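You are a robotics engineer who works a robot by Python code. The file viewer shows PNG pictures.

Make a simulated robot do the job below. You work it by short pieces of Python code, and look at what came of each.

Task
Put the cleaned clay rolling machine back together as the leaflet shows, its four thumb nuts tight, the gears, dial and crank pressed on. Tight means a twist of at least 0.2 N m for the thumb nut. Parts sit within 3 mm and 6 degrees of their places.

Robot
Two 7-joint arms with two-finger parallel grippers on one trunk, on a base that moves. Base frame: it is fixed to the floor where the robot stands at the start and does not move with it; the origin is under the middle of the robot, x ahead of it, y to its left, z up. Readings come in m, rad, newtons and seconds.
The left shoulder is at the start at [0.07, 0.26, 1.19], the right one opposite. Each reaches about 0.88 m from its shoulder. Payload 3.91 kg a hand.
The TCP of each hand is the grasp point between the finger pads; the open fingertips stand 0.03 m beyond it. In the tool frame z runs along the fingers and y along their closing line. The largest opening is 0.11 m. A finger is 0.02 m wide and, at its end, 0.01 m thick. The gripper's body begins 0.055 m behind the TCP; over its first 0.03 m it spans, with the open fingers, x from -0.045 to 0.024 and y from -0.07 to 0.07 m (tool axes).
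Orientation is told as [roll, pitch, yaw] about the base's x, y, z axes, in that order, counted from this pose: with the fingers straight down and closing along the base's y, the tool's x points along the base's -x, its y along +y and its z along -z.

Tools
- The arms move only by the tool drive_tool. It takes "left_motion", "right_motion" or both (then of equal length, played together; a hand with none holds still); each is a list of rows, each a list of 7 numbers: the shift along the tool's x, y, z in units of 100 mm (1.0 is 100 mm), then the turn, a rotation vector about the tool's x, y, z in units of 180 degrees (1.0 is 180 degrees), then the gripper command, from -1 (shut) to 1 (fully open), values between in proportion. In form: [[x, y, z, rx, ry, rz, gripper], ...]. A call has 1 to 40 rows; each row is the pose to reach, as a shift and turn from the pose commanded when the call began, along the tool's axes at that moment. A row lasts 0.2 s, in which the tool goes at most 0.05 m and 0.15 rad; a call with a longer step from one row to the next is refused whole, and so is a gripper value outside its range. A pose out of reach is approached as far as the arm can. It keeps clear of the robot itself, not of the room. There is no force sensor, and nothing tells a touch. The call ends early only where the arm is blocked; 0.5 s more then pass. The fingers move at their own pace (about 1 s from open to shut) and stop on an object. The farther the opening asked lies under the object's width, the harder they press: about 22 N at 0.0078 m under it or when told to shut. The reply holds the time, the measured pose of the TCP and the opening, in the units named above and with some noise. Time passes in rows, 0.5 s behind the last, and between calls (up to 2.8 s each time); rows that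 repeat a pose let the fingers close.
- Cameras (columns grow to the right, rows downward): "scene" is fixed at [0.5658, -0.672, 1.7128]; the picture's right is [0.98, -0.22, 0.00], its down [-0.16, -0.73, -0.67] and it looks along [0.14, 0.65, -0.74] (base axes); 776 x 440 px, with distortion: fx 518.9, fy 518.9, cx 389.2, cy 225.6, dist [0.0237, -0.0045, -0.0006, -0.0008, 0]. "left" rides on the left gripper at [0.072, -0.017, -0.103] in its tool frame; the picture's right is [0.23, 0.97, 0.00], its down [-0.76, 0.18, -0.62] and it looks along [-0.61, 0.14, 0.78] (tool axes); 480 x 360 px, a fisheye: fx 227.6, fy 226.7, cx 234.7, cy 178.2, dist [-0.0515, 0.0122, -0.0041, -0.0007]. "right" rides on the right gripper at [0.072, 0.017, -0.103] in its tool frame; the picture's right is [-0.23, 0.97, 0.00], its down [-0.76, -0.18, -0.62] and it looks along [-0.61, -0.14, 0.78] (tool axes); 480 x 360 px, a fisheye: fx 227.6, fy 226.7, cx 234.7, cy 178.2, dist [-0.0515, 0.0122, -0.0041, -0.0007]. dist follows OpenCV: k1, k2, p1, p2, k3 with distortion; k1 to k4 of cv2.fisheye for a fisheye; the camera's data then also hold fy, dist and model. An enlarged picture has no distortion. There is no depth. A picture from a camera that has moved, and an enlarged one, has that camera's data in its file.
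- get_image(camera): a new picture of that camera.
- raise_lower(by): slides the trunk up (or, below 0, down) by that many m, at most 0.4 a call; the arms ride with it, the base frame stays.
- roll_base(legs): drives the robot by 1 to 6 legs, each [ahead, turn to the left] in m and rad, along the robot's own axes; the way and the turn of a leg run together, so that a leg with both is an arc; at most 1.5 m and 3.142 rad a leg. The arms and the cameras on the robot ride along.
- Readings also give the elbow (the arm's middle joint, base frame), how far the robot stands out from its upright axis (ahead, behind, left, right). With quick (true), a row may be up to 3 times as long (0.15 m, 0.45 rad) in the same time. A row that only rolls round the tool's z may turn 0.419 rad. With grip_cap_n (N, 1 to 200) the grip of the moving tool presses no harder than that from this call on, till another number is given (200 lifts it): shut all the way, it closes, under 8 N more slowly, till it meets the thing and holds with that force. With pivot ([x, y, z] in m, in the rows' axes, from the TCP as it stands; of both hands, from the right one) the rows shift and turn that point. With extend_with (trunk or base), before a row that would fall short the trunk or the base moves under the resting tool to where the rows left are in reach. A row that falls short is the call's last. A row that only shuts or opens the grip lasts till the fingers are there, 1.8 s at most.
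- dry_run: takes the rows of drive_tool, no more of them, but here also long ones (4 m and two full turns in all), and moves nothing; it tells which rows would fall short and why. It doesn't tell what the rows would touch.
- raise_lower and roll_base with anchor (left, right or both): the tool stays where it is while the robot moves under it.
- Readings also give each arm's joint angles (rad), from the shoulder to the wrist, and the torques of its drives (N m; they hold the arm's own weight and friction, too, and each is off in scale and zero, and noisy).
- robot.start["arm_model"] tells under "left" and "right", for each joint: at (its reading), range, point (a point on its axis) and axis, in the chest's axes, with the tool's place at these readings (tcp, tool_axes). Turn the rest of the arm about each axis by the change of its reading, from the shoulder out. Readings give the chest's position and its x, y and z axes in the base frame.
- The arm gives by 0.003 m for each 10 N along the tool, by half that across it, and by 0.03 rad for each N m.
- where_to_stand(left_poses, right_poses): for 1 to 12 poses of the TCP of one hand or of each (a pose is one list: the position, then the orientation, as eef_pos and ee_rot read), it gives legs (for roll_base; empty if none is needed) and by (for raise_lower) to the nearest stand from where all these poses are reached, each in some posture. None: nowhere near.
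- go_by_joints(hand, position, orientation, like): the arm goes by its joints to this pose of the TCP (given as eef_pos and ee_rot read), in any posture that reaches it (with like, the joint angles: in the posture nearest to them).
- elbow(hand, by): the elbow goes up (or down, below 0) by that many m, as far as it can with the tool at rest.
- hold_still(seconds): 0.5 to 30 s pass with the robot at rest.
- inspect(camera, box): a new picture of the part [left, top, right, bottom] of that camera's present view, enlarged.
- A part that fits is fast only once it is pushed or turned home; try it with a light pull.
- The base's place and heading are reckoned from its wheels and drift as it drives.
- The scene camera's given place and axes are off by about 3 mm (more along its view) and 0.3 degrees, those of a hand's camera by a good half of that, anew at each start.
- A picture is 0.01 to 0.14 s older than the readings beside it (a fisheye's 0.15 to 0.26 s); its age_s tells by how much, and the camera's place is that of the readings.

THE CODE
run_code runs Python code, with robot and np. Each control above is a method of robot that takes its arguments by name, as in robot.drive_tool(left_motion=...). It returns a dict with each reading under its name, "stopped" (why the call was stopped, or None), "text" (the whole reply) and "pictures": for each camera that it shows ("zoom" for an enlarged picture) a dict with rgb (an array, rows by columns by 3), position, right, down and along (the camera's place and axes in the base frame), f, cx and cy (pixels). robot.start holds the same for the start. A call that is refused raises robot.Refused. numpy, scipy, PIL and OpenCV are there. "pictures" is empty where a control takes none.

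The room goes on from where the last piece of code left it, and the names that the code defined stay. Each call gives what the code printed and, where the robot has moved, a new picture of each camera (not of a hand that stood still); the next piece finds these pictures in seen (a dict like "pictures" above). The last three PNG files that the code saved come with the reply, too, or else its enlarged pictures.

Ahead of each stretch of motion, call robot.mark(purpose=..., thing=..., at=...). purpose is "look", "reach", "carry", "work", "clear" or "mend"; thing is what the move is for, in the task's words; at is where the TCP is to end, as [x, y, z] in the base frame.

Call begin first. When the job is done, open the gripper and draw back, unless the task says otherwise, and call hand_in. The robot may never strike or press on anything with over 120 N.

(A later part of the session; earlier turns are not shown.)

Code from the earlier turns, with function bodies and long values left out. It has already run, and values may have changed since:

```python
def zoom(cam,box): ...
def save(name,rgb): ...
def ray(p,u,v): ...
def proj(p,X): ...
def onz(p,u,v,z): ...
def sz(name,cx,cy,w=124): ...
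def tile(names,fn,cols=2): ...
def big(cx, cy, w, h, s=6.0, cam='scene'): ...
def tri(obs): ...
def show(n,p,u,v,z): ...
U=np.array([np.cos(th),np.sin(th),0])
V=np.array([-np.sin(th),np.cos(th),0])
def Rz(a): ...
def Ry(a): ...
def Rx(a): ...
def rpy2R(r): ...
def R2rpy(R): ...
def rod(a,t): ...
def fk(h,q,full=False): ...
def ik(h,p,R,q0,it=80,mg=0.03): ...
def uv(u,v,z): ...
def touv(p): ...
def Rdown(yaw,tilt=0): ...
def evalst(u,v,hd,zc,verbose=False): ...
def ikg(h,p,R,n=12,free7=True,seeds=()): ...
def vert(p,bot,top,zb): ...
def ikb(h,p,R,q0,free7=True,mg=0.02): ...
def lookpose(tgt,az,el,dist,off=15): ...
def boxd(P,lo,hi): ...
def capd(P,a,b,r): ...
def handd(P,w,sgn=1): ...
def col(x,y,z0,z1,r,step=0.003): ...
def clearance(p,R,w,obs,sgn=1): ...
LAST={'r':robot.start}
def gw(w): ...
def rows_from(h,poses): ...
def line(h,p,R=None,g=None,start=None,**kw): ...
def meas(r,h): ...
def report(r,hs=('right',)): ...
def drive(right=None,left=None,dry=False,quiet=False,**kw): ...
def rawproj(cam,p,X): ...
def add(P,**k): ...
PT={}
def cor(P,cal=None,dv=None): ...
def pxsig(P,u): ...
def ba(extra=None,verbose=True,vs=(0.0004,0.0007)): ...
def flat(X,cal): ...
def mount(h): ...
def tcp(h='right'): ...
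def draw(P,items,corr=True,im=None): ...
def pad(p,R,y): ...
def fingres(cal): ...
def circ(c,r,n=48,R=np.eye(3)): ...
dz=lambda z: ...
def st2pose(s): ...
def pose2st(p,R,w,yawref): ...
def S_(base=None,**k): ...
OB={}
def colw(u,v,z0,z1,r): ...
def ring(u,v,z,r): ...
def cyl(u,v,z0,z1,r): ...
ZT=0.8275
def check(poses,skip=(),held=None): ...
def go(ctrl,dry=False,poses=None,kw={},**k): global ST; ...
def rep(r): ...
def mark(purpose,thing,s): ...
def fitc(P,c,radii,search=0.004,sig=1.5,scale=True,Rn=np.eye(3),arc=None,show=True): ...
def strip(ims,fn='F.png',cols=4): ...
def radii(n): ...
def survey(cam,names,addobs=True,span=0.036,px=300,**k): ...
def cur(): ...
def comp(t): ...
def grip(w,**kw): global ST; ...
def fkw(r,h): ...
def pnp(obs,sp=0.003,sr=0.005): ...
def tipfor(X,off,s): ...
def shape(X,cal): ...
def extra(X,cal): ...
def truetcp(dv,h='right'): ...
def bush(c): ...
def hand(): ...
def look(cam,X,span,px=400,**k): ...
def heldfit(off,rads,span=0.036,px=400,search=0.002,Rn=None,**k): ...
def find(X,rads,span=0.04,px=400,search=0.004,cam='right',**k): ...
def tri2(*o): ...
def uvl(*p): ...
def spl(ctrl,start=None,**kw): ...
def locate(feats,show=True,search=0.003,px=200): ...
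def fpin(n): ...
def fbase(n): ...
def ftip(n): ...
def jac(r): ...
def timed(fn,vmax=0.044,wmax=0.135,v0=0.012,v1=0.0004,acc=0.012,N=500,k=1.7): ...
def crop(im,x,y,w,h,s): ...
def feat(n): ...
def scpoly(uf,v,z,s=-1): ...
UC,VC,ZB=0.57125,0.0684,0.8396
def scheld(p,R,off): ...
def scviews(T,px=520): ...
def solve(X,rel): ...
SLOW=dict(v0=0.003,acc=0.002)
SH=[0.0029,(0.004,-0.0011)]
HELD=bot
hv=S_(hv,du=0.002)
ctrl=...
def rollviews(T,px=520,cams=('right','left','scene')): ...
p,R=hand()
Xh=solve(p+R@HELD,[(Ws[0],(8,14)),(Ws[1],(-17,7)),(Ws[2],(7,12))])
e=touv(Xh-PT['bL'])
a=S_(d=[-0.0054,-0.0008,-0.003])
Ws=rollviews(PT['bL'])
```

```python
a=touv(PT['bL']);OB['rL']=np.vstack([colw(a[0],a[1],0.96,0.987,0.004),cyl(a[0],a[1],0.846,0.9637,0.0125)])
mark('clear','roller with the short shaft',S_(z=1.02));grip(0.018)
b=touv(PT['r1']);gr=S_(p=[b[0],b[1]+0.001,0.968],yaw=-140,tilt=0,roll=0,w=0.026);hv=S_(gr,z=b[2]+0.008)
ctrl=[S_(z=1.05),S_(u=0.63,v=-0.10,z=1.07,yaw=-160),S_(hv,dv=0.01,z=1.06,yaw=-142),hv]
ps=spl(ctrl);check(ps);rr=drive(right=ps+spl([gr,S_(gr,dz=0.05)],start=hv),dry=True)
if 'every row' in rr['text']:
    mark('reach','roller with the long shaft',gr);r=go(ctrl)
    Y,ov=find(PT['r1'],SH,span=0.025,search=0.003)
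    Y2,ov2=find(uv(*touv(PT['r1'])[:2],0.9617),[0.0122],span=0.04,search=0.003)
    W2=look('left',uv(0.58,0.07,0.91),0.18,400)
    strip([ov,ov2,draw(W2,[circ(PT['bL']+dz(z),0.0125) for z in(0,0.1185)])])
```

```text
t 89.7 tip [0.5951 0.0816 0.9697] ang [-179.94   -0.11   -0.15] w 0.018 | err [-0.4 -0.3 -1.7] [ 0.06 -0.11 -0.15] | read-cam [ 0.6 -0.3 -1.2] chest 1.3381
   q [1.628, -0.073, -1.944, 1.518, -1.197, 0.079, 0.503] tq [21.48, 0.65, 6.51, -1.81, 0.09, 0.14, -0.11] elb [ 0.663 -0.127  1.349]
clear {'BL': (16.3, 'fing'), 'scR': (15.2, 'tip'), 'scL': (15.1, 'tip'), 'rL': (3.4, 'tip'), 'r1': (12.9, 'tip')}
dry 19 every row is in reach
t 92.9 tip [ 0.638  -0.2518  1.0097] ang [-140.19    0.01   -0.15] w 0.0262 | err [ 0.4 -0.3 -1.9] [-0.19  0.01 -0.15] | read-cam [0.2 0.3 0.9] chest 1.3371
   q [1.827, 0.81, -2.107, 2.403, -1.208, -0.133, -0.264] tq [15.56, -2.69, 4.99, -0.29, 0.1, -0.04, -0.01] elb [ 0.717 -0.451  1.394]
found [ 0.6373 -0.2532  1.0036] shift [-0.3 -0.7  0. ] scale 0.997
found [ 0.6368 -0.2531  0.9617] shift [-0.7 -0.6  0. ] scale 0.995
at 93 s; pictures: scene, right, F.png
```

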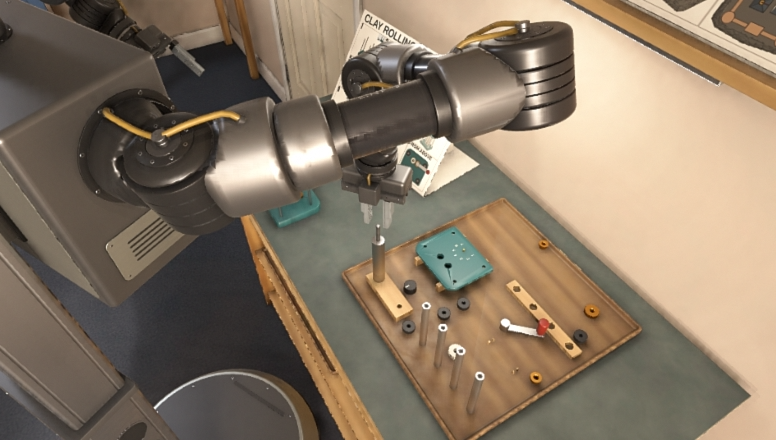

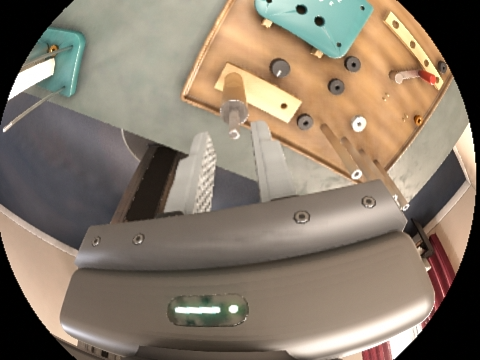

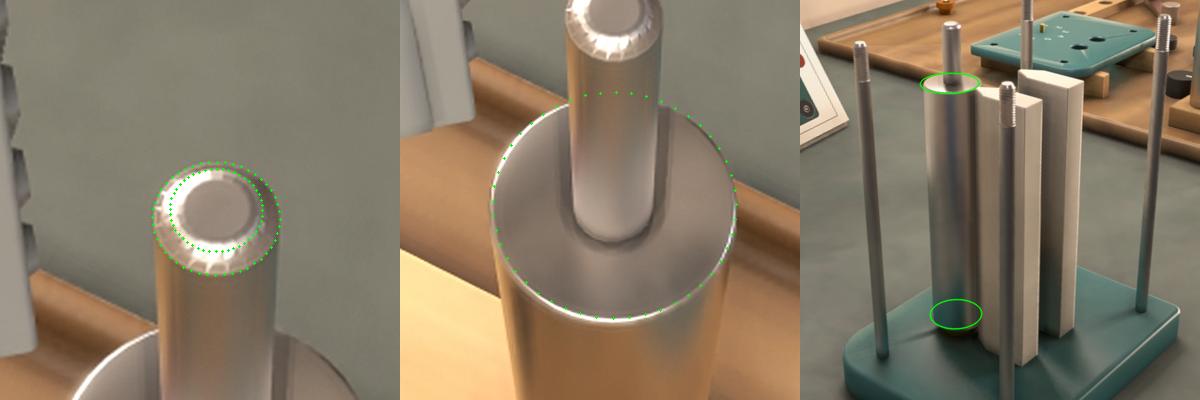

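```python
y=touv(Y2);gr=S_(gr,u=y[0]+0.0003,v=y[1]+0.0003,z=0.968)
go([gr]);r=grip(0)
p,R=hand()
bot,ov2=heldfit(R.T@(uv(y[0],y[1],0.8436)-p),[0.0125],search=0.003,arc=(190,350),scale=False)
HELD=bot;OB.pop('r1')
hv=tipfor(PT['bR']+dz(0.018)+U*0.004-V*0.002,HELD,S_(yaw=-180,tilt=0,roll=0))-np.array([.0014,0.0006,-.002,0,0,0,0])
ctrl=[S_(dz=0.02),S_(dz=0.06),S_(hv,u=0.69,v=-0.08,z=1.03,yaw=-165),S_(hv,u=0.68,dv=-0.002,z=1.025),S_(hv,du=0.012,z=1.015),hv]
ps=spl(ctrl,v0=0.008,acc=0.008,vmax=0.04);hs=(HELD+[0,0,0.0],HELD+[0,0,-.11],0.0125,0.008)
check(ps,held=hs);rr=drive(right=ps,dry=True);print(hv)
if 'every row' in rr['text'] and 0.006<r['right_gripper_width']<0.009:
    mark('carry','roller with the long shaft',S_(hv,du=-0.004,dz=-0.019))
    r=go(ctrl,poses=ps);Ws=rollviews(PT['bR'])
```

```text
t 94.3 tip [ 0.6368 -0.2541  0.9669] ang [-140.18    0.06   -0.25] w 0.0262 | err [-0.4 -1.3 -1.1] [-0.18  0.06 -0.25] | read-cam [ 0.6  0.  -0. ] chest 1.3371
   q [1.7, 0.806, -2.126, 2.339, -1.169, -0.248, -0.328] tq [15.99, -0.34, 5.17, 0.64, 0.14, -0.03, -0.06] elb [ 0.724 -0.45   1.358]
t 95.0 tip [ 0.6367 -0.2539  0.9668] ang [-140.16    0.07   -0.2 ] w 0.0074 | err [-0.4 -1.1 -1.2] [-0.16  0.07 -0.2 ] | read-cam [ 0.5  0.1 -0.1] chest 1.3371
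   q [1.7, 0.806, -2.126, 2.337, -1.169, -0.248, -0.33] tq [15.97, -0.38, 5.41, 0.3, 0.11, 0.08, -0.1] elb [ 0.724 -0.448  1.358]
held [  0.66  -0.41 154.4 ] was [ -0.42   0.04 154.4 ] scale 1
clear {'BR': (20.2, 'tip'), 'scR': (4.5, 'held'), 'rL': (6.4, 'held'), 'scL': (20.0, 'held'), 'bR': (7.6, 'held'), 'bL': (15.8, 'held'), 'pins': (22.1, 'held')}
dry 16 every row is in reach
[   0.5981    0.0512    0.9896 -180.        0.        0.        0.    ]
t 98.7 tip [0.5976 0.0516 0.9874] ang [-179.78    0.1     0.22] w 0.0074 | err [-0.5  0.4 -2.2] [0.22 0.1  0.22] | read-cam [ 1.4 -0.9 -0.2] chest 1.3411
   q [1.655, 0.01, -1.916, 1.663, -1.22, 0.051, 0.555] tq [22.76, 0.41, 7.01, -1.74, 0.09, 0.11, -0.07] elb [ 0.679 -0.157  1.363]
at 99 s; pictures: scene, right, F.png
```

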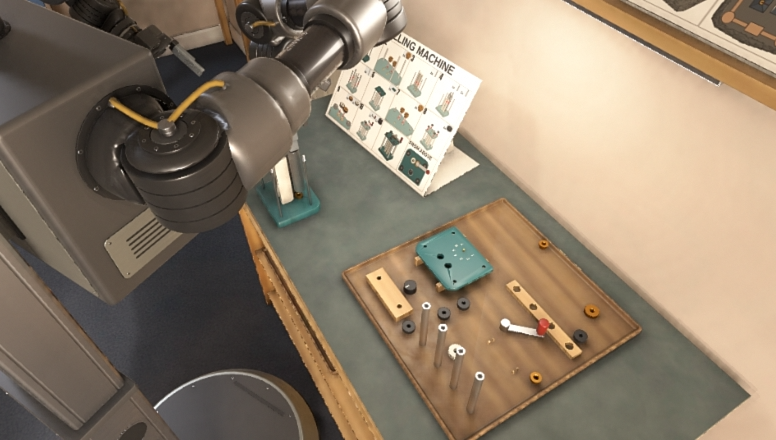

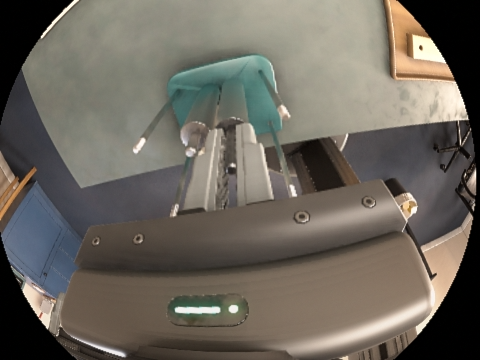

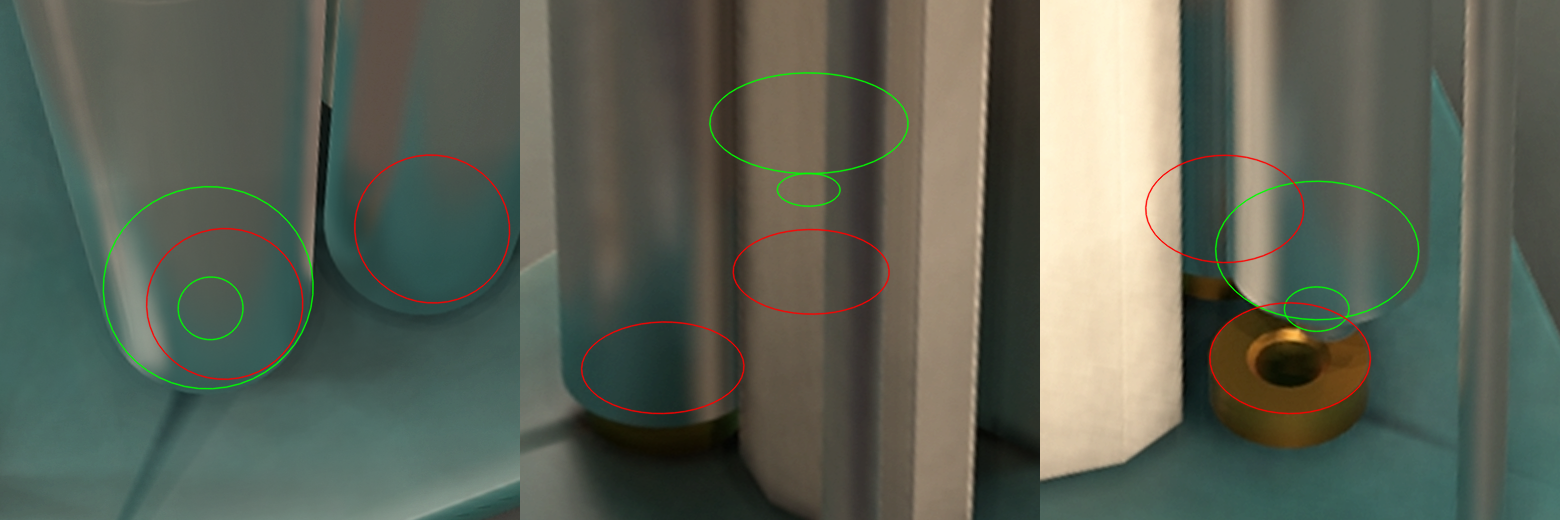

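```python
p,R=hand();Xh=solve(p+R@HELD,[(Ws[0],(11,11)),(Ws[2],(11.5,6))])
e=touv(Xh-PT['bR']);print('held-target',e*1000)
a=S_(d=[-e[0],-e[1],-0.003])
if abs(e[0])<0.006 and abs(e[1])<0.004 and 0.016<e[2]<0.021:
    r=go([a,S_(a,dz=-0.003),S_(a,dz=0.003-e[2]-0.0003)],**SLOW)
    Ws=rollviews(PT['bR'],cams=('right','scene'))
```

```text
d [ 1.45  0.72 -1.88] res [-0.08  0.26 -0.25 -0.12]
held-target [ 4.0517 -1.8825 18.1199]
t 100.0 tip [0.5945 0.0534 0.97  ] ang [-179.94    0.17    0.11] w 0.0074 | err [ 0.4  0.3 -1.2] [0.06 0.17 0.11] | read-cam [ 1.  -0.1 -0.8] chest 1.3411
   q [1.621, -0.003, -1.932, 1.642, -1.206, 0.021, 0.548] tq [22.07, 0.44, 6.96, -1.05, 0.2, -0.01, -0.06] elb [ 0.679 -0.149  1.348]
at 100 s; pictures: scene, right, F.png
```

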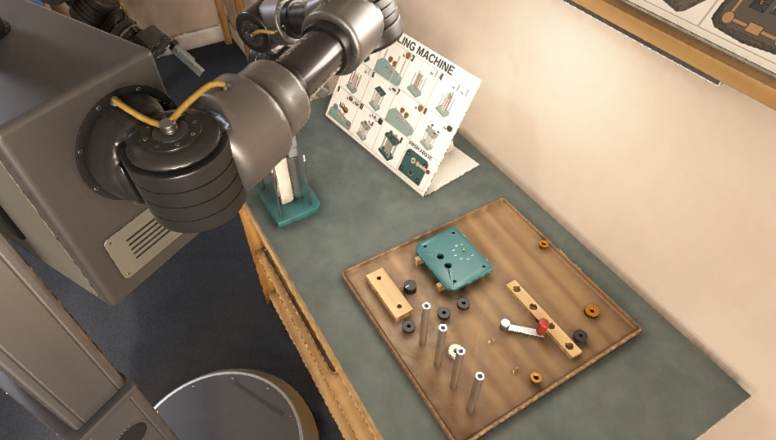

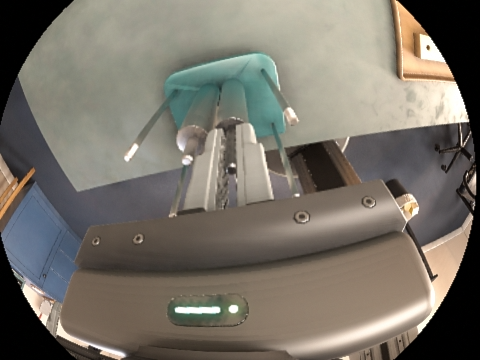

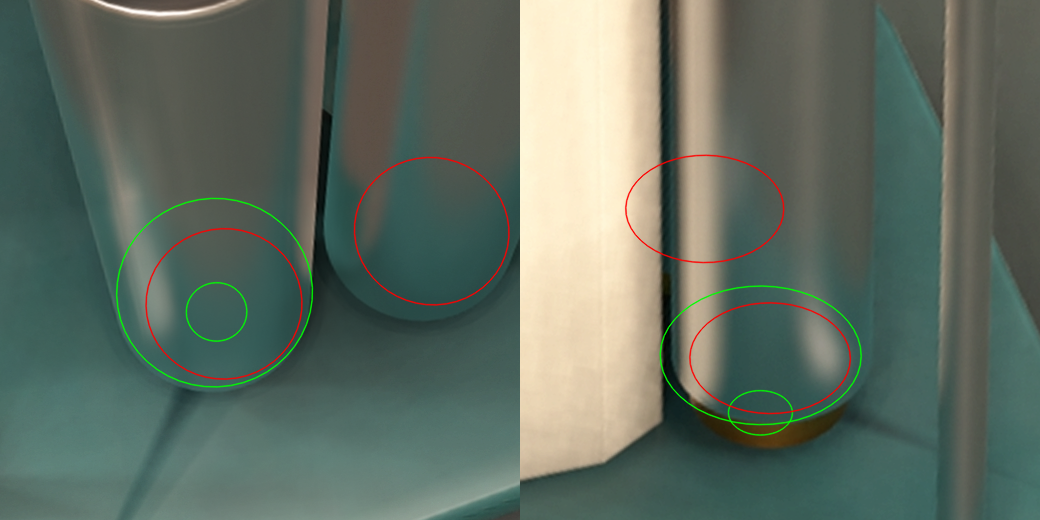

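```python
a=touv(PT['bR']);OB['rR']=np.vstack([colw(a[0],a[1],0.96,1.003,0.004),cyl(a[0],a[1],0.846,0.9637,0.0125)])
mark('clear','roller with the long shaft',S_(z=1.03));grip(0.013)
ZSP=0.9542;LSP=ZSP-ZT
SPP=[uv(0.6381,-0.4174-0.05*i,ZSP) for i in range(4)]
b=touv(SPP[0]);gs=S_(p=[b[0],b[1]+0.001,ZSP-0.027],yaw=-110,tilt=0,roll=0,w=0.03);hv=S_(gs,z=ZSP+0.008)
ctrl=[S_(z=1.03),S_(z=1.06),S_(u=0.64,v=-0.15,z=1.06,yaw=-150,w=0.03),S_(hv,dv=0.03,z=1.02,yaw=-114),hv]
ps=spl(ctrl);check(ps);rr=drive(right=ps+spl([gs],start=hv)+spl([S_(gs,dz=0.13)],start=gs),dry=True)
for n in('FL','FR','BL','BR'):
    s=S_(gs,p=touv(PT[n])[:2],z=ZB+LSP-0.028);print(n,[(k,round(float(clearance(*st2pose(s)[:2],0.022,OB[k])[0])*1000)) for k in('rL','rR','scL','scR')])
```

```text
t 100.8 tip [0.5945 0.0536 0.9697] ang [-179.92    0.16    0.1 ] w 0.0124 | err [ 0.4  0.5 -1.5] [0.08 0.16 0.1 ] | read-cam [ 1.1 -0.1 -0.7] chest 1.3411
   q [1.621, -0.003, -1.934, 1.641, -1.206, 0.023, 0.548] tq [21.84, 1.05, 6.65, -1.17, 0.13, 0.06, -0.04] elb [ 0.679 -0.149  1.348]
clear {'BR': (18.2, 'fing'), 'scR': (13.9, 'tip'), 'scL': (17.2, 'tip'), 'rL': (9.2, 'tip'), 'rR': (1.4, 'tip'), 'sp1': (10.2, 'tip')}
dry 28 every row is in reach
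FL [('rL', 33), ('rR', 34), ('scL', 13), ('scR', 41)]
FR [('rL', 61), ('rR', 37), ('scL', 55), ('scR', 28)]
BL [('rL', 18), ('rR', 37), ('scL', 30), ('scR', 56)]
BR [('rL', 36), ('rR', 8), ('scL', 43), ('scR', 16)]
at 101 s; pictures: scene, right
```

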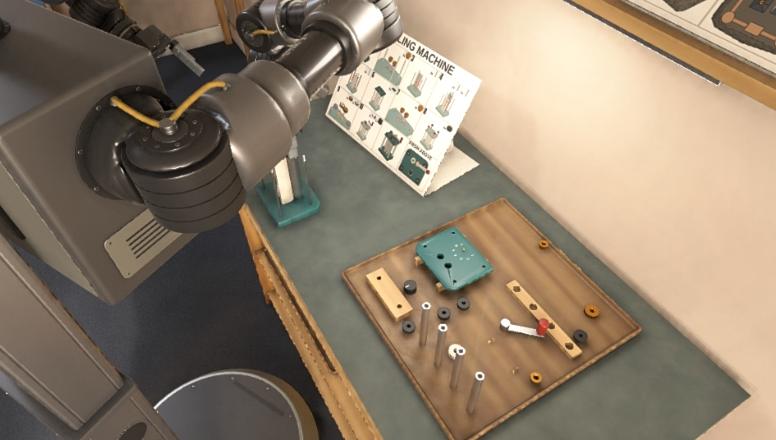

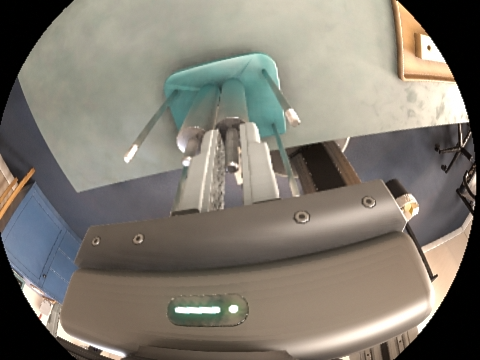

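```python
mark('reach','first spacer',gs);r=go(ctrl)
Y,ov=find(SPP[0],[0.007,0.0045],span=0.03,search=0.003)
W2=look('left',uv(0.58,0.07,0.92),0.19,400);W3=look('scene',uv(0.58,0.07,0.92),0.19,400)
it=[circ(PT[n]+dz(z),r_) for n,zt in(('bL',0.1447),('bR',0.1604)) for z,r_ in((0.1185,0.0125),(zt,0.004))]
strip([ov,draw(W2,it),draw(W3,it)])
```

```text
t 104.5 tip [ 0.6371 -0.4158  0.9599] ang [-110.16   -0.19    0.05] w 0.0307 | err [-1.   0.6 -2.3] [-0.16 -0.19  0.05] | read-cam [1.7 0.  0.1] chest 1.3428
   q [1.724, 1.379, -2.18, 2.34, -1.213, -0.29, -1.41] tq [8.47, -1.83, 4.88, 0.58, 0.24, -0.04, -0.06] elb [ 0.611 -0.629  1.34 ]
found [ 0.6379 -0.4189  0.9542] shift [-0.2 -1.5  0. ] scale 0.986
at 105 s; pictures: scene, right, F.png
```

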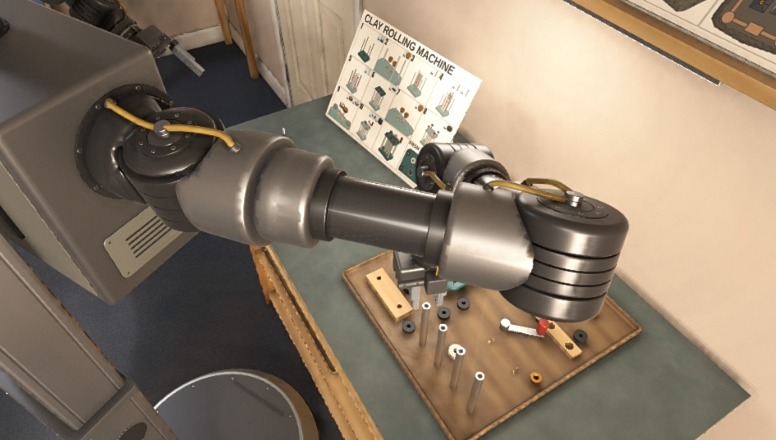

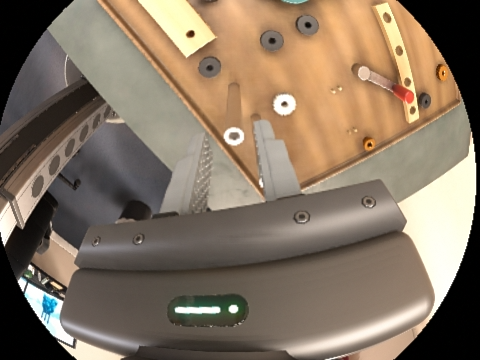

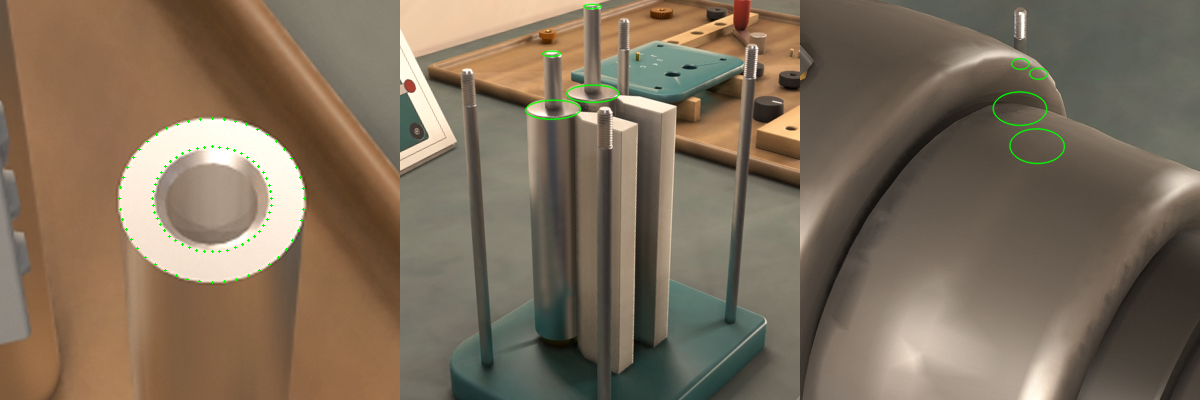

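```python
def grab_sp(Y,i):
    global HELD,TOPH
    y=touv(Y);gs=S_(u=y[0],v=y[1]+0.0006,z=ZSP-0.026)
    go([gs]);r=grip(0);p,R=hand()
    TOPH,ov=heldfit(R.T@(uv(y[0],y[1],ZSP+0.0015)-p),[0.0044],search=0.003,span=0.03,scale=False)
    HELD,ov2=heldfit(R.T@(uv(y[0],y[1],ZT+0.0015)-p),[0.007],search=0.003,span=0.03,arc=(190,350),scale=False)
    OB.pop('sp%d'%i);strip([ov,ov2],'G.png');return r
ERRM=np.array([.0012,0,-.0015,0,0,0,0])
r=grab_sp(Y,1)
hv=tipfor(PT['BL']+dz(0.007),HELD,S_(yaw=-110))-ERRM
ctrl=[S_(dz=0.07),S_(dz=0.14),S_(u=0.66,v=-0.2,z=1.12),S_(hv,u=0.65,v=0.07,z=1.13),S_(hv,dz=0.025),hv]
ps=spl(ctrl);hs=(HELD+[0,0,-0.006],HELD+[0,0,-.11],0.007,0.014)
check(ps,held=hs);rr=drive(right=ps+spl([S_(hv,dz=-0.157)],start=hv),dry=True);print(hv)
```

```text
t 105.6 tip [ 0.637  -0.4178  0.9266] ang [-110.09   -0.16    0.08] w 0.0307 | err [-0.9  0.5 -1.6] [-0.09 -0.16  0.08] | read-cam [ 2.  -1.7 -1.1] chest 1.3489
   q [1.51, 1.356, -2.1, 2.255, -1.105, -0.368, -1.496] tq [8.55, 0.65, 4.96, 0.81, 0.24, 0.1, -0.1] elb [ 0.618 -0.626  1.327]
t 106.4 tip [ 0.637  -0.4178  0.9264] ang [-110.08   -0.15    0.13] w 0.0129 | err [-0.8  0.5 -1.8] [-0.08 -0.15  0.13] | read-cam [ 2.  -1.6 -1.1] chest 1.349
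   q [1.51, 1.356, -2.1, 2.255, -1.105, -0.368, -1.497] tq [9.54, 1.34, 4.97, 1.03, 0.13, 0.05, -0.06] elb [ 0.618 -0.626  1.327]
held [0.69 0.01 2.5 ] was [-0.56  0.21  2.5 ] scale 1
held [  0.82  -0.33 129.2 ] was [ -0.56   0.21 129.2 ] scale 1
clear {'sp2': (26.6, 'fing'), 'nut1': (20.7, 'held'), 'BL': (6.9, 'held')}
dry 28 every row is in reach
[   0.6071    0.1214    1.098  -110.        0.        0.        0.    ]
at 106 s; pictures: scene, right, G.png
```

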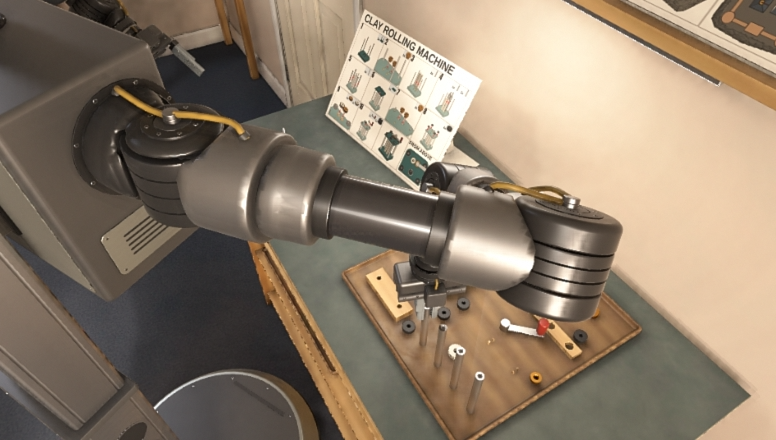

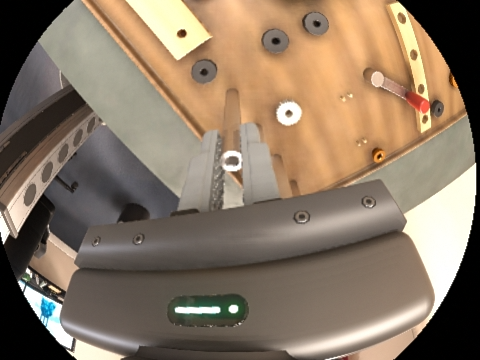

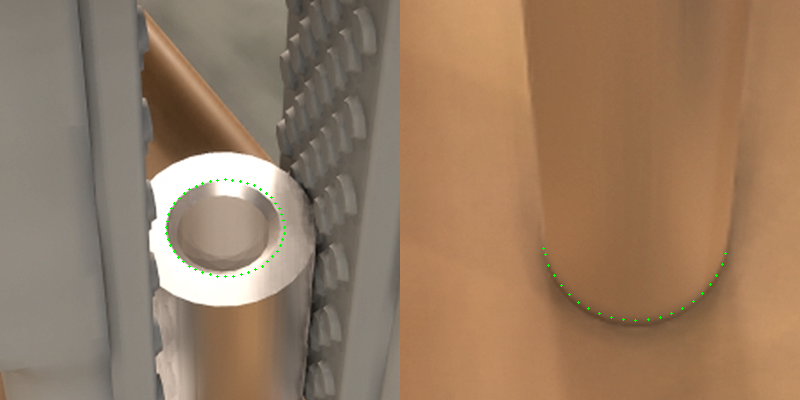

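```python
mark('carry','first spacer',S_(hv,dz=-0.158))
r=go(ctrl)
def spviews(n,px=500):
    p,R=hand();X=p+R@HELD;T=PT[n]
    it=[circ(X,.007),(circ(T,.002),(255,0,0)),(circ(T-dz(.001),.003),(255,0,0)),(circ(T-dz(0.15),.003),(255,0,0))]
    Ws=[look('right',T-dz(0.02),0.05,px),look('left',T+dz(.004),0.035,px),look('scene',T+dz(.004),0.035,px)]
    strip([draw(W,it) for W in Ws]);return Ws
Ws=spviews('BL')
W=look('scene',uv(0.638,-0.4174,0.85),0.09,300);strip([W['rgb']],'G.png')
```

```text
t 110.9 tip [0.6064 0.1209 1.0951] ang [-110.09    0.12   -0.07] w 0.0129 | err [-0.7 -0.6 -2.9] [-0.09  0.12 -0.07] | read-cam [ 0.2 -1.1  1.7] chest 1.3486
   q [1.894, -0.154, -1.948, 1.417, -1.194, 0.38, -0.728] tq [21.92, 4.0, 6.06, -3.32, 0.18, 0.0, -0.03] elb [ 0.63  -0.11   1.455]
at 111 s; pictures: scene, right, F.png, G.png
```

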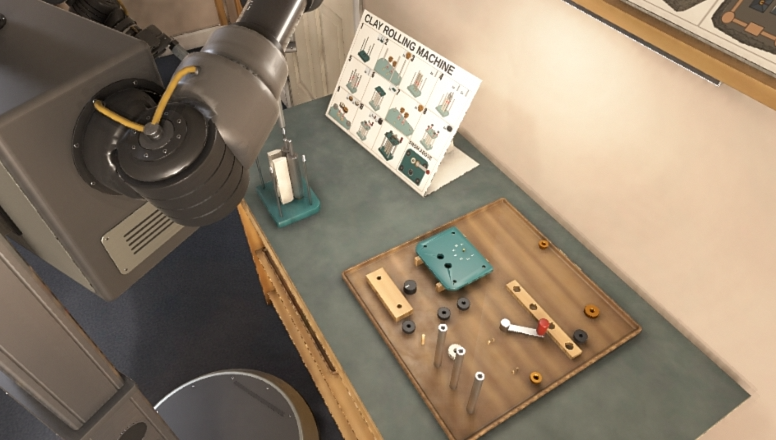

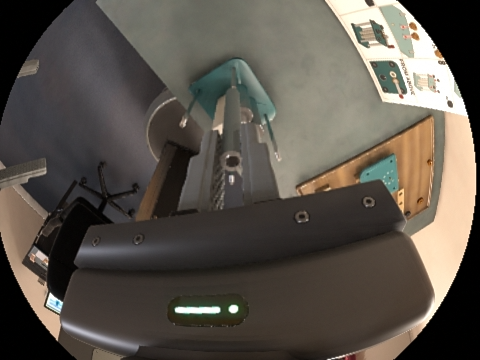

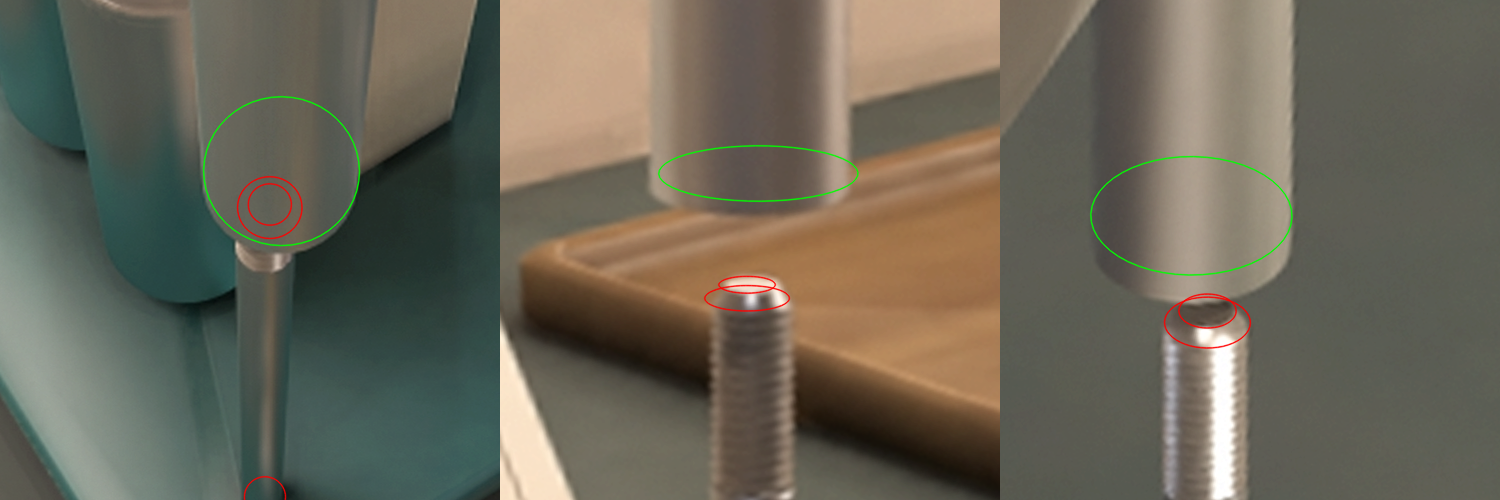

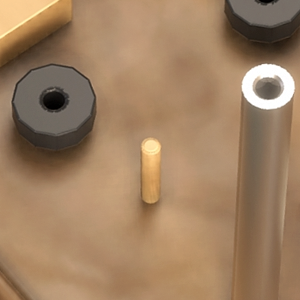

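```python
def put_sp(n,rel):
    p,R=hand();Xh=solve(p+R@HELD,rel);e=touv(Xh-PT[n]);print('held-target',e*1000)
    assert abs(e[0])<0.005 and abs(e[1])<0.005 and 0.002<e[2]<0.012
    a=S_(d=[-e[0],-e[1],-0.001]);b=S_(a,dz=-e[2]-0.006);c=S_(a,dz=0.001-e[2]-(PT[n][2]-ZB))
    ps=spl([a,S_(a,dz=-0.002),b],v0=0.002,acc=0.0015,v1=0.006)+spl([c],start=b,v0=0.006,acc=0.008,vmax=0.03)
    r=go([c],poses=ps)
    T=PT[n].copy();T[2]=ZB
    W=[look(c_,T+dz(0.008),0.04,300) for c_ in('left','scene')]+[look('left',PT[n]-dz(0.02),0.06,300)]
    strip([draw(w,[circ(T,0.007),circ(T+dz(LSP),0.007)]) for w in W]);return r
r=put_sp('BL',[(Ws[0],(2,None)),(Ws[1],(-12,16)),(Ws[2],(4,25))])
```

```text
d [ 0.36  0.32 -1.7 ] res [-0.32  0.37  0.49 -0.03 -0.61]
held-target [-0.8415  0.3186  6.8044]
t 113.6 tip [0.6085 0.1221 0.94  ] ang [-110.03    0.13    0.04] w 0.0129 | err [ 0.6  1.  -0.5] [-0.03  0.13  0.04] | read-cam [-0.4 -1.8 -1.3] chest 1.3486
   q [1.597, -0.215, -2.115, 1.251, -1.051, 0.19, -0.801] tq [22.18, 1.07, 5.16, -3.19, 0.26, -0.35, -0.1] elb [ 0.63  -0.092  1.343]
at 114 s; pictures: scene, right, F.png
```

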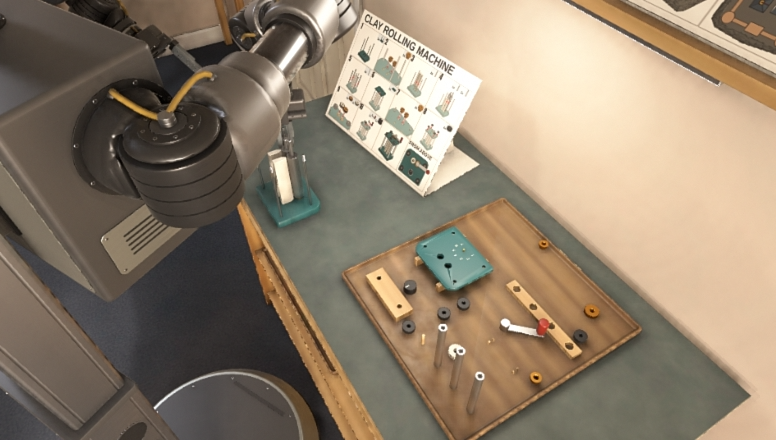

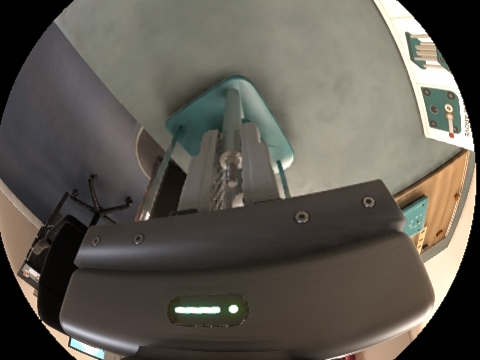

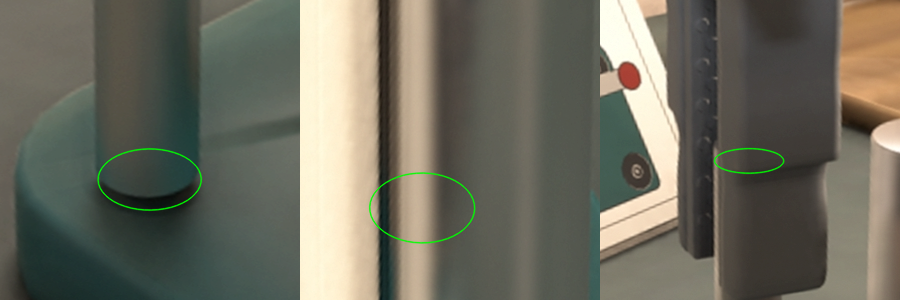

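```python
def next_sp(prev,i,n,via,yaw=-110):
    global HELD,TOPH
    nm=['first','second','third','fourth']
    a=touv(PT[prev]);OB['s'+prev]=cyl(a[0],a[1],ZB,ZB+LSP,0.007)
    mark('clear',nm[i-2]+' spacer',S_(z=1.02));grip(0.022)
    y=touv(SPP[i-1]);gs=S_(p=[y[0]-0.0002,y[1]-0.0008,ZSP-0.026],yaw=-110,w=0.03)
    ctrl=[S_(z=1.01),S_(z=1.06),S_(u=0.64,v=-0.15,z=1.06,w=0.03),S_(gs,dv=0.02,z=1.03),S_(gs,z=0.98),gs]
    ps=spl(ctrl);check(ps);rr=drive(right=ps,dry=True);assert 'every row' in rr['text']
    mark('reach',nm[i-1]+' spacer',gs);go(ctrl,poses=ps);r=grip(0);assert 0.011<r['right_gripper_width']<0.015
    p,R=hand()
    TOPH,ov=heldfit(R.T@(uv(y[0],y[1],ZSP+0.0015)-p),[0.0044],search=0.003,span=0.03,scale=False)
    HELD,ov2=heldfit(R.T@(uv(y[0],y[1],ZT+0.0015)-p),[0.007],search=0.003,span=0.03,arc=(190,350),scale=False)
    OB.pop('sp%d'%i)
    hv=tipfor(PT[n]+dz(0.007),HELD,S_(yaw=yaw))-np.array([.0004,.0003,-.0015,0,0,0,0])
    ctrl=[S_(dz=0.04),S_(dz=0.09),S_(u=0.63,v=-0.22,z=1.10),S_(hv,u=via[0],v=via[1],z=1.135),S_(hv,dz=0.028),hv]
    ps=spl(ctrl);check(ps,held=(HELD+[0,0,-0.006],HELD+[0,0,-.11],0.007,0.014));rr=drive(right=ps+spl([S_(hv,dz=-0.158)],start=hv),dry=True);assert 'every row' in rr['text']
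    return ctrl,ps,hv
ctrl,ps,hv=next_sp('BL',2,'FL',(0.53,0.03))
```

```text
t 114.4 tip [0.6083 0.1219 0.9395] ang [-110.03    0.15    0.03] w 0.022 | err [ 0.4  0.8 -1. ] [-0.03  0.15  0.03] | read-cam [-0.4 -1.8 -1.3] chest 1.3486
   q [1.595, -0.213, -2.115, 1.253, -1.051, 0.187, -0.801] tq [22.52, 1.0, 5.46, -2.15, 0.09, 0.03, -0.04] elb [ 0.628 -0.091  1.344]
clear {'BL': (7.9, 'fing'), 'rL': (18.0, 'fing'), 'sBL': (3.9, 'tip'), 'sp2': (6.8, 'fing'), 'sp3': (26.5, 'fing')}
dry 22 every row is in reach
t 119.1 tip [ 0.6375 -0.4699  0.9272] ang [-110.06    0.07    0.02] w 0.03 | err [-0.4 -1.7 -1. ] [-0.06  0.07  0.02] | read-cam [ 1.1  1.  -0. ] chest 1.3469
   q [1.772, 1.515, -2.353, 2.215, -1.08, -0.326, -1.698] tq [6.46, -3.12, 5.15, 1.07, 0.15, 0.0, -0.04] elb [ 0.571 -0.663  1.334]
t 119.8 tip [ 0.6373 -0.4701  0.9271] ang [-110.06    0.02    0.07] w 0.0131 | err [-0.6 -1.9 -1.1] [-0.06  0.02  0.07] | read-cam [ 1.1  1.  -0.1] chest 1.3469
   q [1.77, 1.515, -2.353, 2.215, -1.08, -0.326, -1.698] tq [6.96, -3.79, 5.32, 0.59, 0.2, 0.07, -0.06] elb [ 0.571 -0.663  1.334]
held [3.28 0.26 2.5 ] was [ 0.82 -0.09  2.5 ] scale 1
held [  2.2   -0.47 129.2 ] was [  0.82  -0.09 129.2 ] scale 1
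clear {'sp3': (26.7, 'fing'), 'FL': (6.8, 'held')}
dry 28 every row is in reach
at 120 s; pictures: scene, right, 925_zoom.png, 928_zoom.png
```

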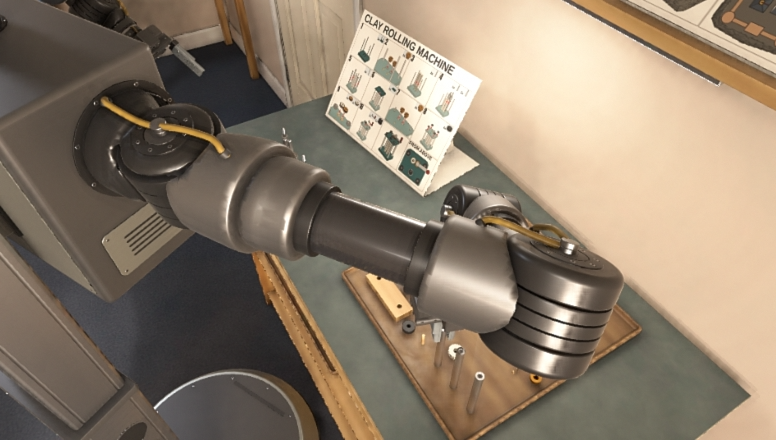

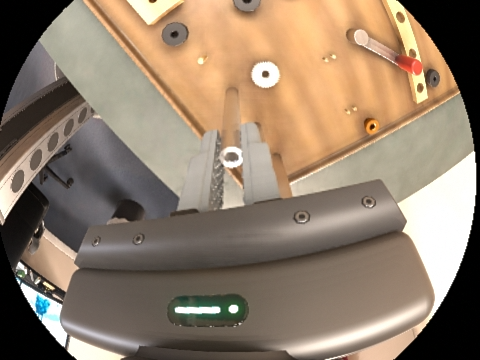

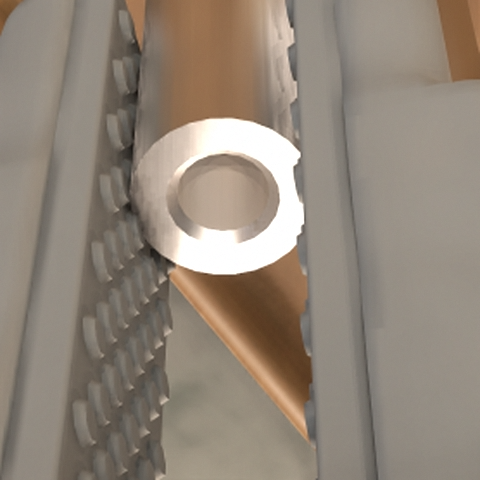

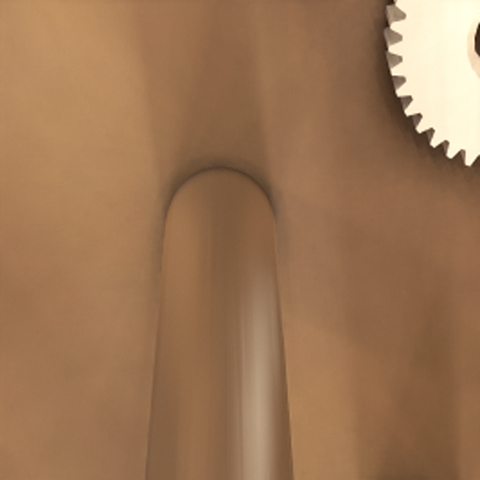

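```python
mark('carry','second spacer',S_(hv,dz=-0.158));r=go(ctrl,poses=ps);Ws=spviews('FL')
```

```text
t 125.6 tip [ 0.6077 -0.172   1.1039] ang [-110.15   -0.01   -0.  ] w 0.0131 | err [  74.1 -291.8    5.9] [-0.15 -0.01 -0.  ] | read-cam [ 0.1 -1.   1. ] chest 1.345
   q [-1.157, 2.562, 1.234, 2.433, -1.244, 0.148, -0.49] tq [16.81, 1.46, 5.71, -1.85, 0.11, 0.02, -0.04] elb [ 0.713 -0.373  1.469]
at 126 s; pictures: scene, right, F.png
```

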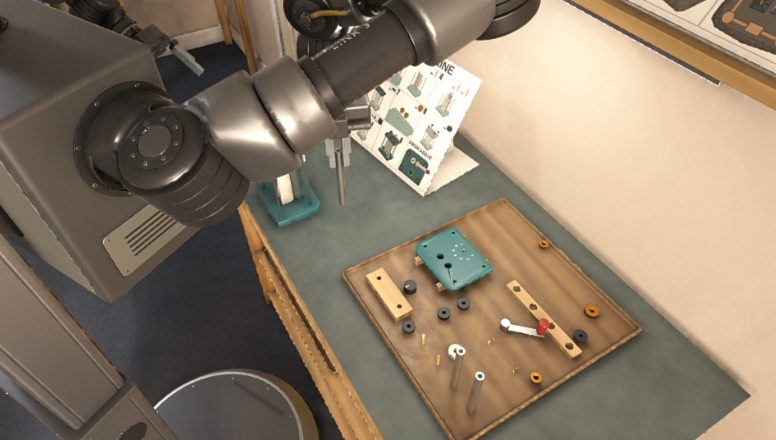

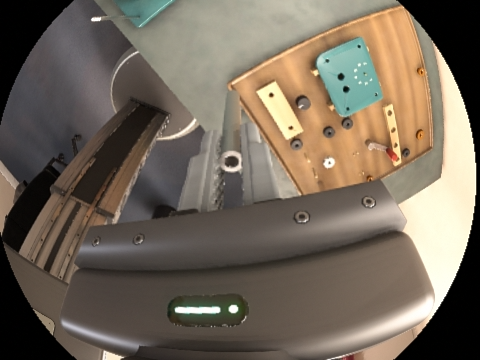

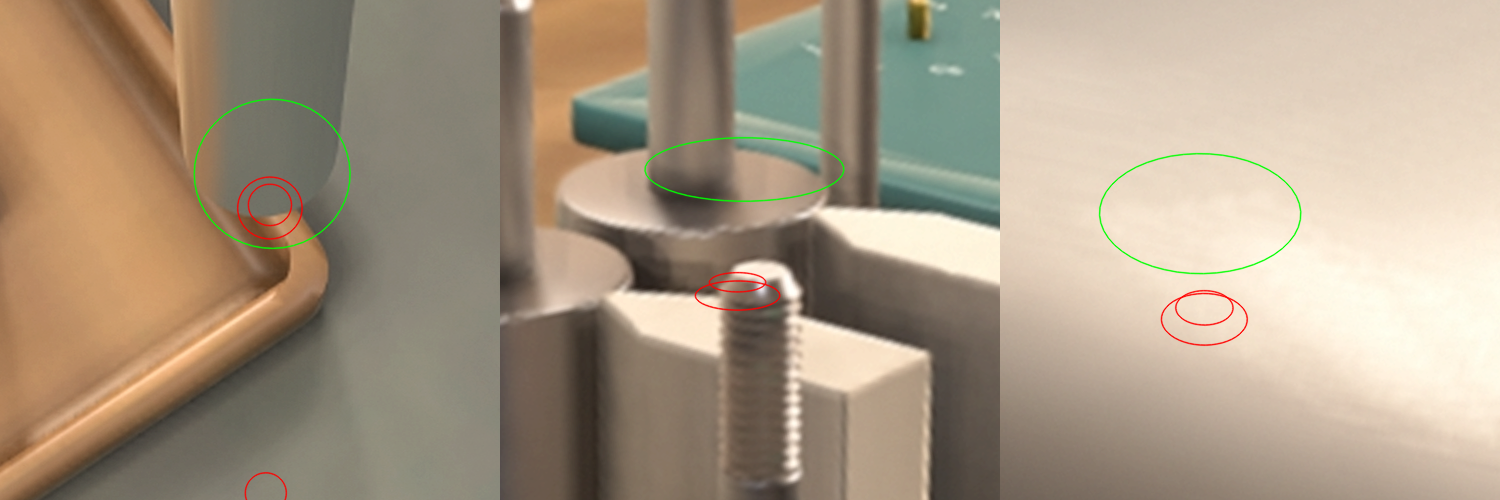

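```python
print(r['text'])
ims=[]
for n,X,rd in[('sp3',SPP[2],[0.007,0.0045]),('sp4',SPP[3],[0.007,0.0045]),('nut1',PT['nut1'],radii('nut1')),('nut3',PT['nut3'],radii('nut1')),('gearB',PT['gearB'],radii('gearB'))]:
    Y,ov=find(X,rd,cam='scene',px=250,scale=False);ims.append(ov)
strip(ims,cols=5)
for i,(p_,R_,g_) in enumerate(ps): print(i+1,np.round(touv(p_+R_[:,2]*.03),4))
```

```text
time: 125.6
left_eef_pos: [0.3332, 0.3905, 1.0925]
left_ee_rot: [-0.001, -0.874, -0.602]
left_gripper_width: 0.1099
left_joint angles: [1.642, 1.223, -1.993, 2.154, -0.489, 0.255, 1.105]
left_joint torques: [13.95, 0.05, 7.43, 2.25, 1.42, 0.12, -0.12]
left_elbow: [-0.0599, 0.4919, 1.3435]
right_eef_pos: [0.6315, 0.0233, 1.1349]
right_ee_rot: [-0.001, 0.0, -1.61]
right_gripper_width: 0.0131
right_joint angles: [-1.157, 2.562, 1.234, 2.433, -1.244, 0.148, -0.49]
right_joint torques: [16.81, 1.46, 5.71, -1.85, 0.11, 0.02, -0.04]
right_elbow: [0.7933, -0.1342, 1.4691]
right hand out of reach, approached as far as the arm can: row 10 (row 10: joint 1, 2 at its end (1 is at the shoulder); short by 0.007 m and 0.0 rad)
right joints allow a turn about the tool's z of: [3.491, -2.443]
trunk travel left (down, up): [-0.857, 0.083]
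robot x, y, heading: [0.2127, -0.0979, 0.797]
stands out: [0.499, 0.284, 0.682, 0.516]
chest position: [0.2133, -0.0936, 1.345]
chest axes: [[0.7008, 0.7134, 0.0001], [-0.7134, 0.7008, 0.0001], [0.0, -0.0002, 1.0]]
found [ 0.6382 -0.5172  0.9542] shift [0.1 0.2 0. ] scale 1
found [ 0.6382 -0.5672  0.9542] shift [0.1 0.2 0. ] scale 1
found [ 0.6309 -0.378   0.8399] shift [ 0.1  0.3 -0. ] scale 1
found [ 0.7534 -0.3903  0.8399] shift [ 0.5 -0.7  0. ] scale 1
found [ 0.9625 -0.5313  0.8362] shift [ 0.2 -0.2  0. ] scale 1
1 [ 0.6379 -0.4682  0.9461]
2 [ 0.6379 -0.4682  0.9759]
3 [ 0.6375 -0.4544  1.0117]
4 [ 0.6362 -0.4159  1.0324]
5 [ 0.6349 -0.3751  1.0484]
6 [ 0.6335 -0.3336  1.0625]
7 [ 0.6302 -0.2918  1.0753]
8 [ 0.6243 -0.2499  1.0867]
9 [ 0.6159 -0.2082  1.0968]
10 [ 0.6049 -0.1666  1.1055]
11 [ 0.5915 -0.1255  1.1129]
12 [ 0.576  -0.085   1.1189]
13 [ 0.5607 -0.0443  1.1241]
14 [ 0.5468 -0.0029  1.1284]
15 [0.5356 0.0393 1.1312]
16 [0.532  0.0805 1.1298]
17 [0.5331 0.109  1.1198]
18 [0.5335 0.119  1.1047]
19 [0.5335 0.1197 1.0991]
20 [0.5335 0.1197 1.098 ]
at 126 s; pictures: F.png
```

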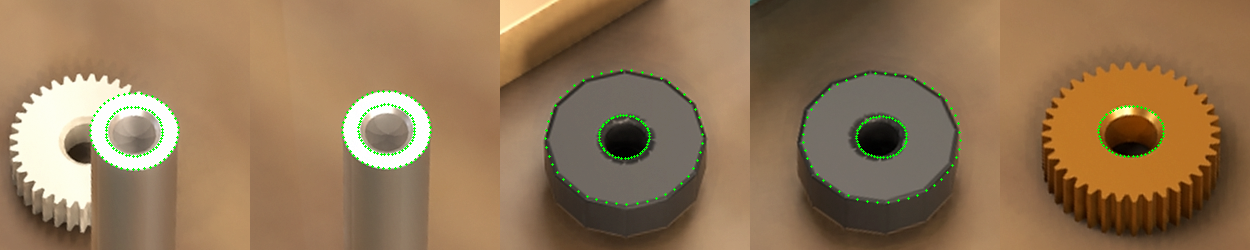

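```python
r=LAST['r'];Cx=np.array(r['chest axes']).T;Cp=np.array(r['chest position']);qn=np.array(r['right_joint angles'])
def toch(p,R,dzc=0): return Cx.T@(p-Cp-dz(dzc)),Cx.T@R
def jpath(qa,qb,pr=False):
    out=[]
    for s in np.linspace(0,1,21):
        p,R,P,Ax=fk('right',qa+(qb-qa)*s,True);p=Cp+Cx@p;R=Cx@R
        out.append(np.r_[touv(p),touv(p+R@HELD),np.degrees(np.arccos(-R[2,2])),touv(Cp+Cx@P[3])])
    o=np.array(out);a,b=o[0,:3],o[-1,:3];dev=capd(o[:,:3],a,b,0).max()
    if pr: print(np.round(o[::2],3))
    return round(dev,3),round(o[:,2].min(),3),round(o[:,5].min(),3),round(o[:,6].max(),1)
def qat(u,v,z,seed,yaw=-110,dzc=0):
    p,R,_=st2pose(S_(p=[u,v,z],yaw=yaw));return ikb('right',*toch(p,R,dzc),np.array(seed,float),False)
def flip(q): return np.array([q[0]-np.pi,np.pi-q[1],q[2]+np.pi,*q[3:]])
orig=[1.9,1.2,-2.2,2.3,-1.3,-0.1,-1.3]
for (u,v,z) in[(0.607,-0.17,1.104),(0.66,-0.3,1.1),(0.66,-0.45,1.09),(0.66,-0.5,1.07)]:
    q,e=qat(u,v,z,orig);print('direct',(u,v,z),np.round(q,2),round(e,4),jpath(qn,q))
for (u,v,z) in[(0.64,-0.35,1.07),(0.64,-0.42,1.07),(0.64,-0.47,1.07)]:
    qa,e=qat(u,v,z,flip(np.array([1.98,1.3,-2.2,2.3,-1.3,-0.1,-1.3])));print('via',(u,v,z),np.round(qa,2),round(e,4))
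    for t in[(u,v,z),(0.64,-0.35,1.08),(0.62,-0.2,1.1)]:
        q,e=qat(*t,orig);print('    to',t,np.round(q,2),round(e,4),jpath(qa,q))
```

```text
code79:8: RuntimeWarning: invalid value encountered in arccos
  out.append(np.r_[touv(p),touv(p+R@HELD),np.degrees(np.arccos(-R[2,2])),touv(Cp+Cx@P[3])])
direct (0.607, -0.17, 1.104) [ 2.01  0.56 -1.95  2.42 -1.21  0.15 -0.49] 0.0 (np.float64(0.244), np.float64(1.098), np.float64(0.988), np.float64(nan))
direct (0.66, -0.3, 1.1) [ 2.09  1.01 -2.06  2.44 -1.34  0.15 -0.93] 0.0 (np.float64(0.16), np.float64(1.092), np.float64(0.971), np.float64(nan))
direct (0.66, -0.45, 1.09) [ 2.53  1.38 -2.55  2.38 -1.45  0.09 -1.38] 0.0262 (np.float64(0.141), np.float64(1.081), np.float64(0.955), np.float64(21.8))
direct (0.66, -0.5, 1.07) [ 2.43  1.48 -2.55  2.25 -1.45 -0.01 -1.57] 0.0572 (np.float64(0.181), np.float64(1.054), np.float64(0.927), np.float64(24.0))
via (0.64, -0.35, 1.07) [-0.64  2.32  0.19  2.49 -0.76 -0.05 -1.09] 0.0
    to (0.64, -0.35, 1.07) [ 2.33  1.05 -2.55  2.49 -1.13  0.   -1.05] 0.0037 (np.float64(0.092), np.float64(1.045), np.float64(0.93), np.float64(nan))
    to (0.64, -0.35, 1.08) [ 2.37  1.05 -2.55  2.49 -1.14  0.04 -1.05] 0.0055 (np.float64(0.091), np.float64(1.051), np.float64(0.936), np.float64(nan))
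    to (0.62, -0.2, 1.1) [ 2.02  0.66 -1.99  2.45 -1.22  0.13 -0.58] 0.0 (np.float64(0.071), np.float64(1.062), np.float64(0.952), np.float64(nan))
via (0.64, -0.42, 1.07) [-0.42  1.87  0.25  2.48 -1.24  0.02 -1.29] 0.0
    to (0.64, -0.42, 1.07) [ 2.51  1.39 -2.55  2.49 -1.42  0.05 -1.28] 0.0002 (np.float64(0.049), np.float64(1.065), np.float64(0.939), np.float64(nan))
    to (0.64, -0.35, 1.08) [ 2.37  1.05 -2.55  2.49 -1.14  0.04 -1.05] 0.0055 (np.float64(0.09), np.float64(1.051), np.float64(0.932), np.float64(nan))
    to (0.62, -0.2, 1.1) [ 2.02  0.66 -1.99  2.45 -1.22  0.13 -0.58] 0.0 (np.float64(0.073), np.float64(1.056), np.float64(0.94), np.float64(nan))
via (0.64, -0.47, 1.07) [ 0.08  1.87 -0.31  2.42 -1.2   0.04 -1.51] 0.0
    to (0.64, -0.47, 1.07) [ 2.46  1.44 -2.55  2.42 -1.45  0.   -1.39] 0.04 (np.float64(0.045), np.float64(1.053), np.float64(0.926), np.float64(nan))
    to (0.64, -0.35, 1.08) [ 2.37  1.05 -2.55  2.49 -1.14  0.04 -1.05] 0.0055 (np.float64(0.081), np.float64(1.047), np.float64(0.927), np.float64(nan))
    to (0.62, -0.2, 1.1) [ 2.02  0.66 -1.99  2.45 -1.22  0.13 -0.58] 0.0 (np.float64(0.07), np.float64(1.052), np.float64(0.934), np.float64(nan))
at 126 s; pictures: none, as the robot has not moved
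```

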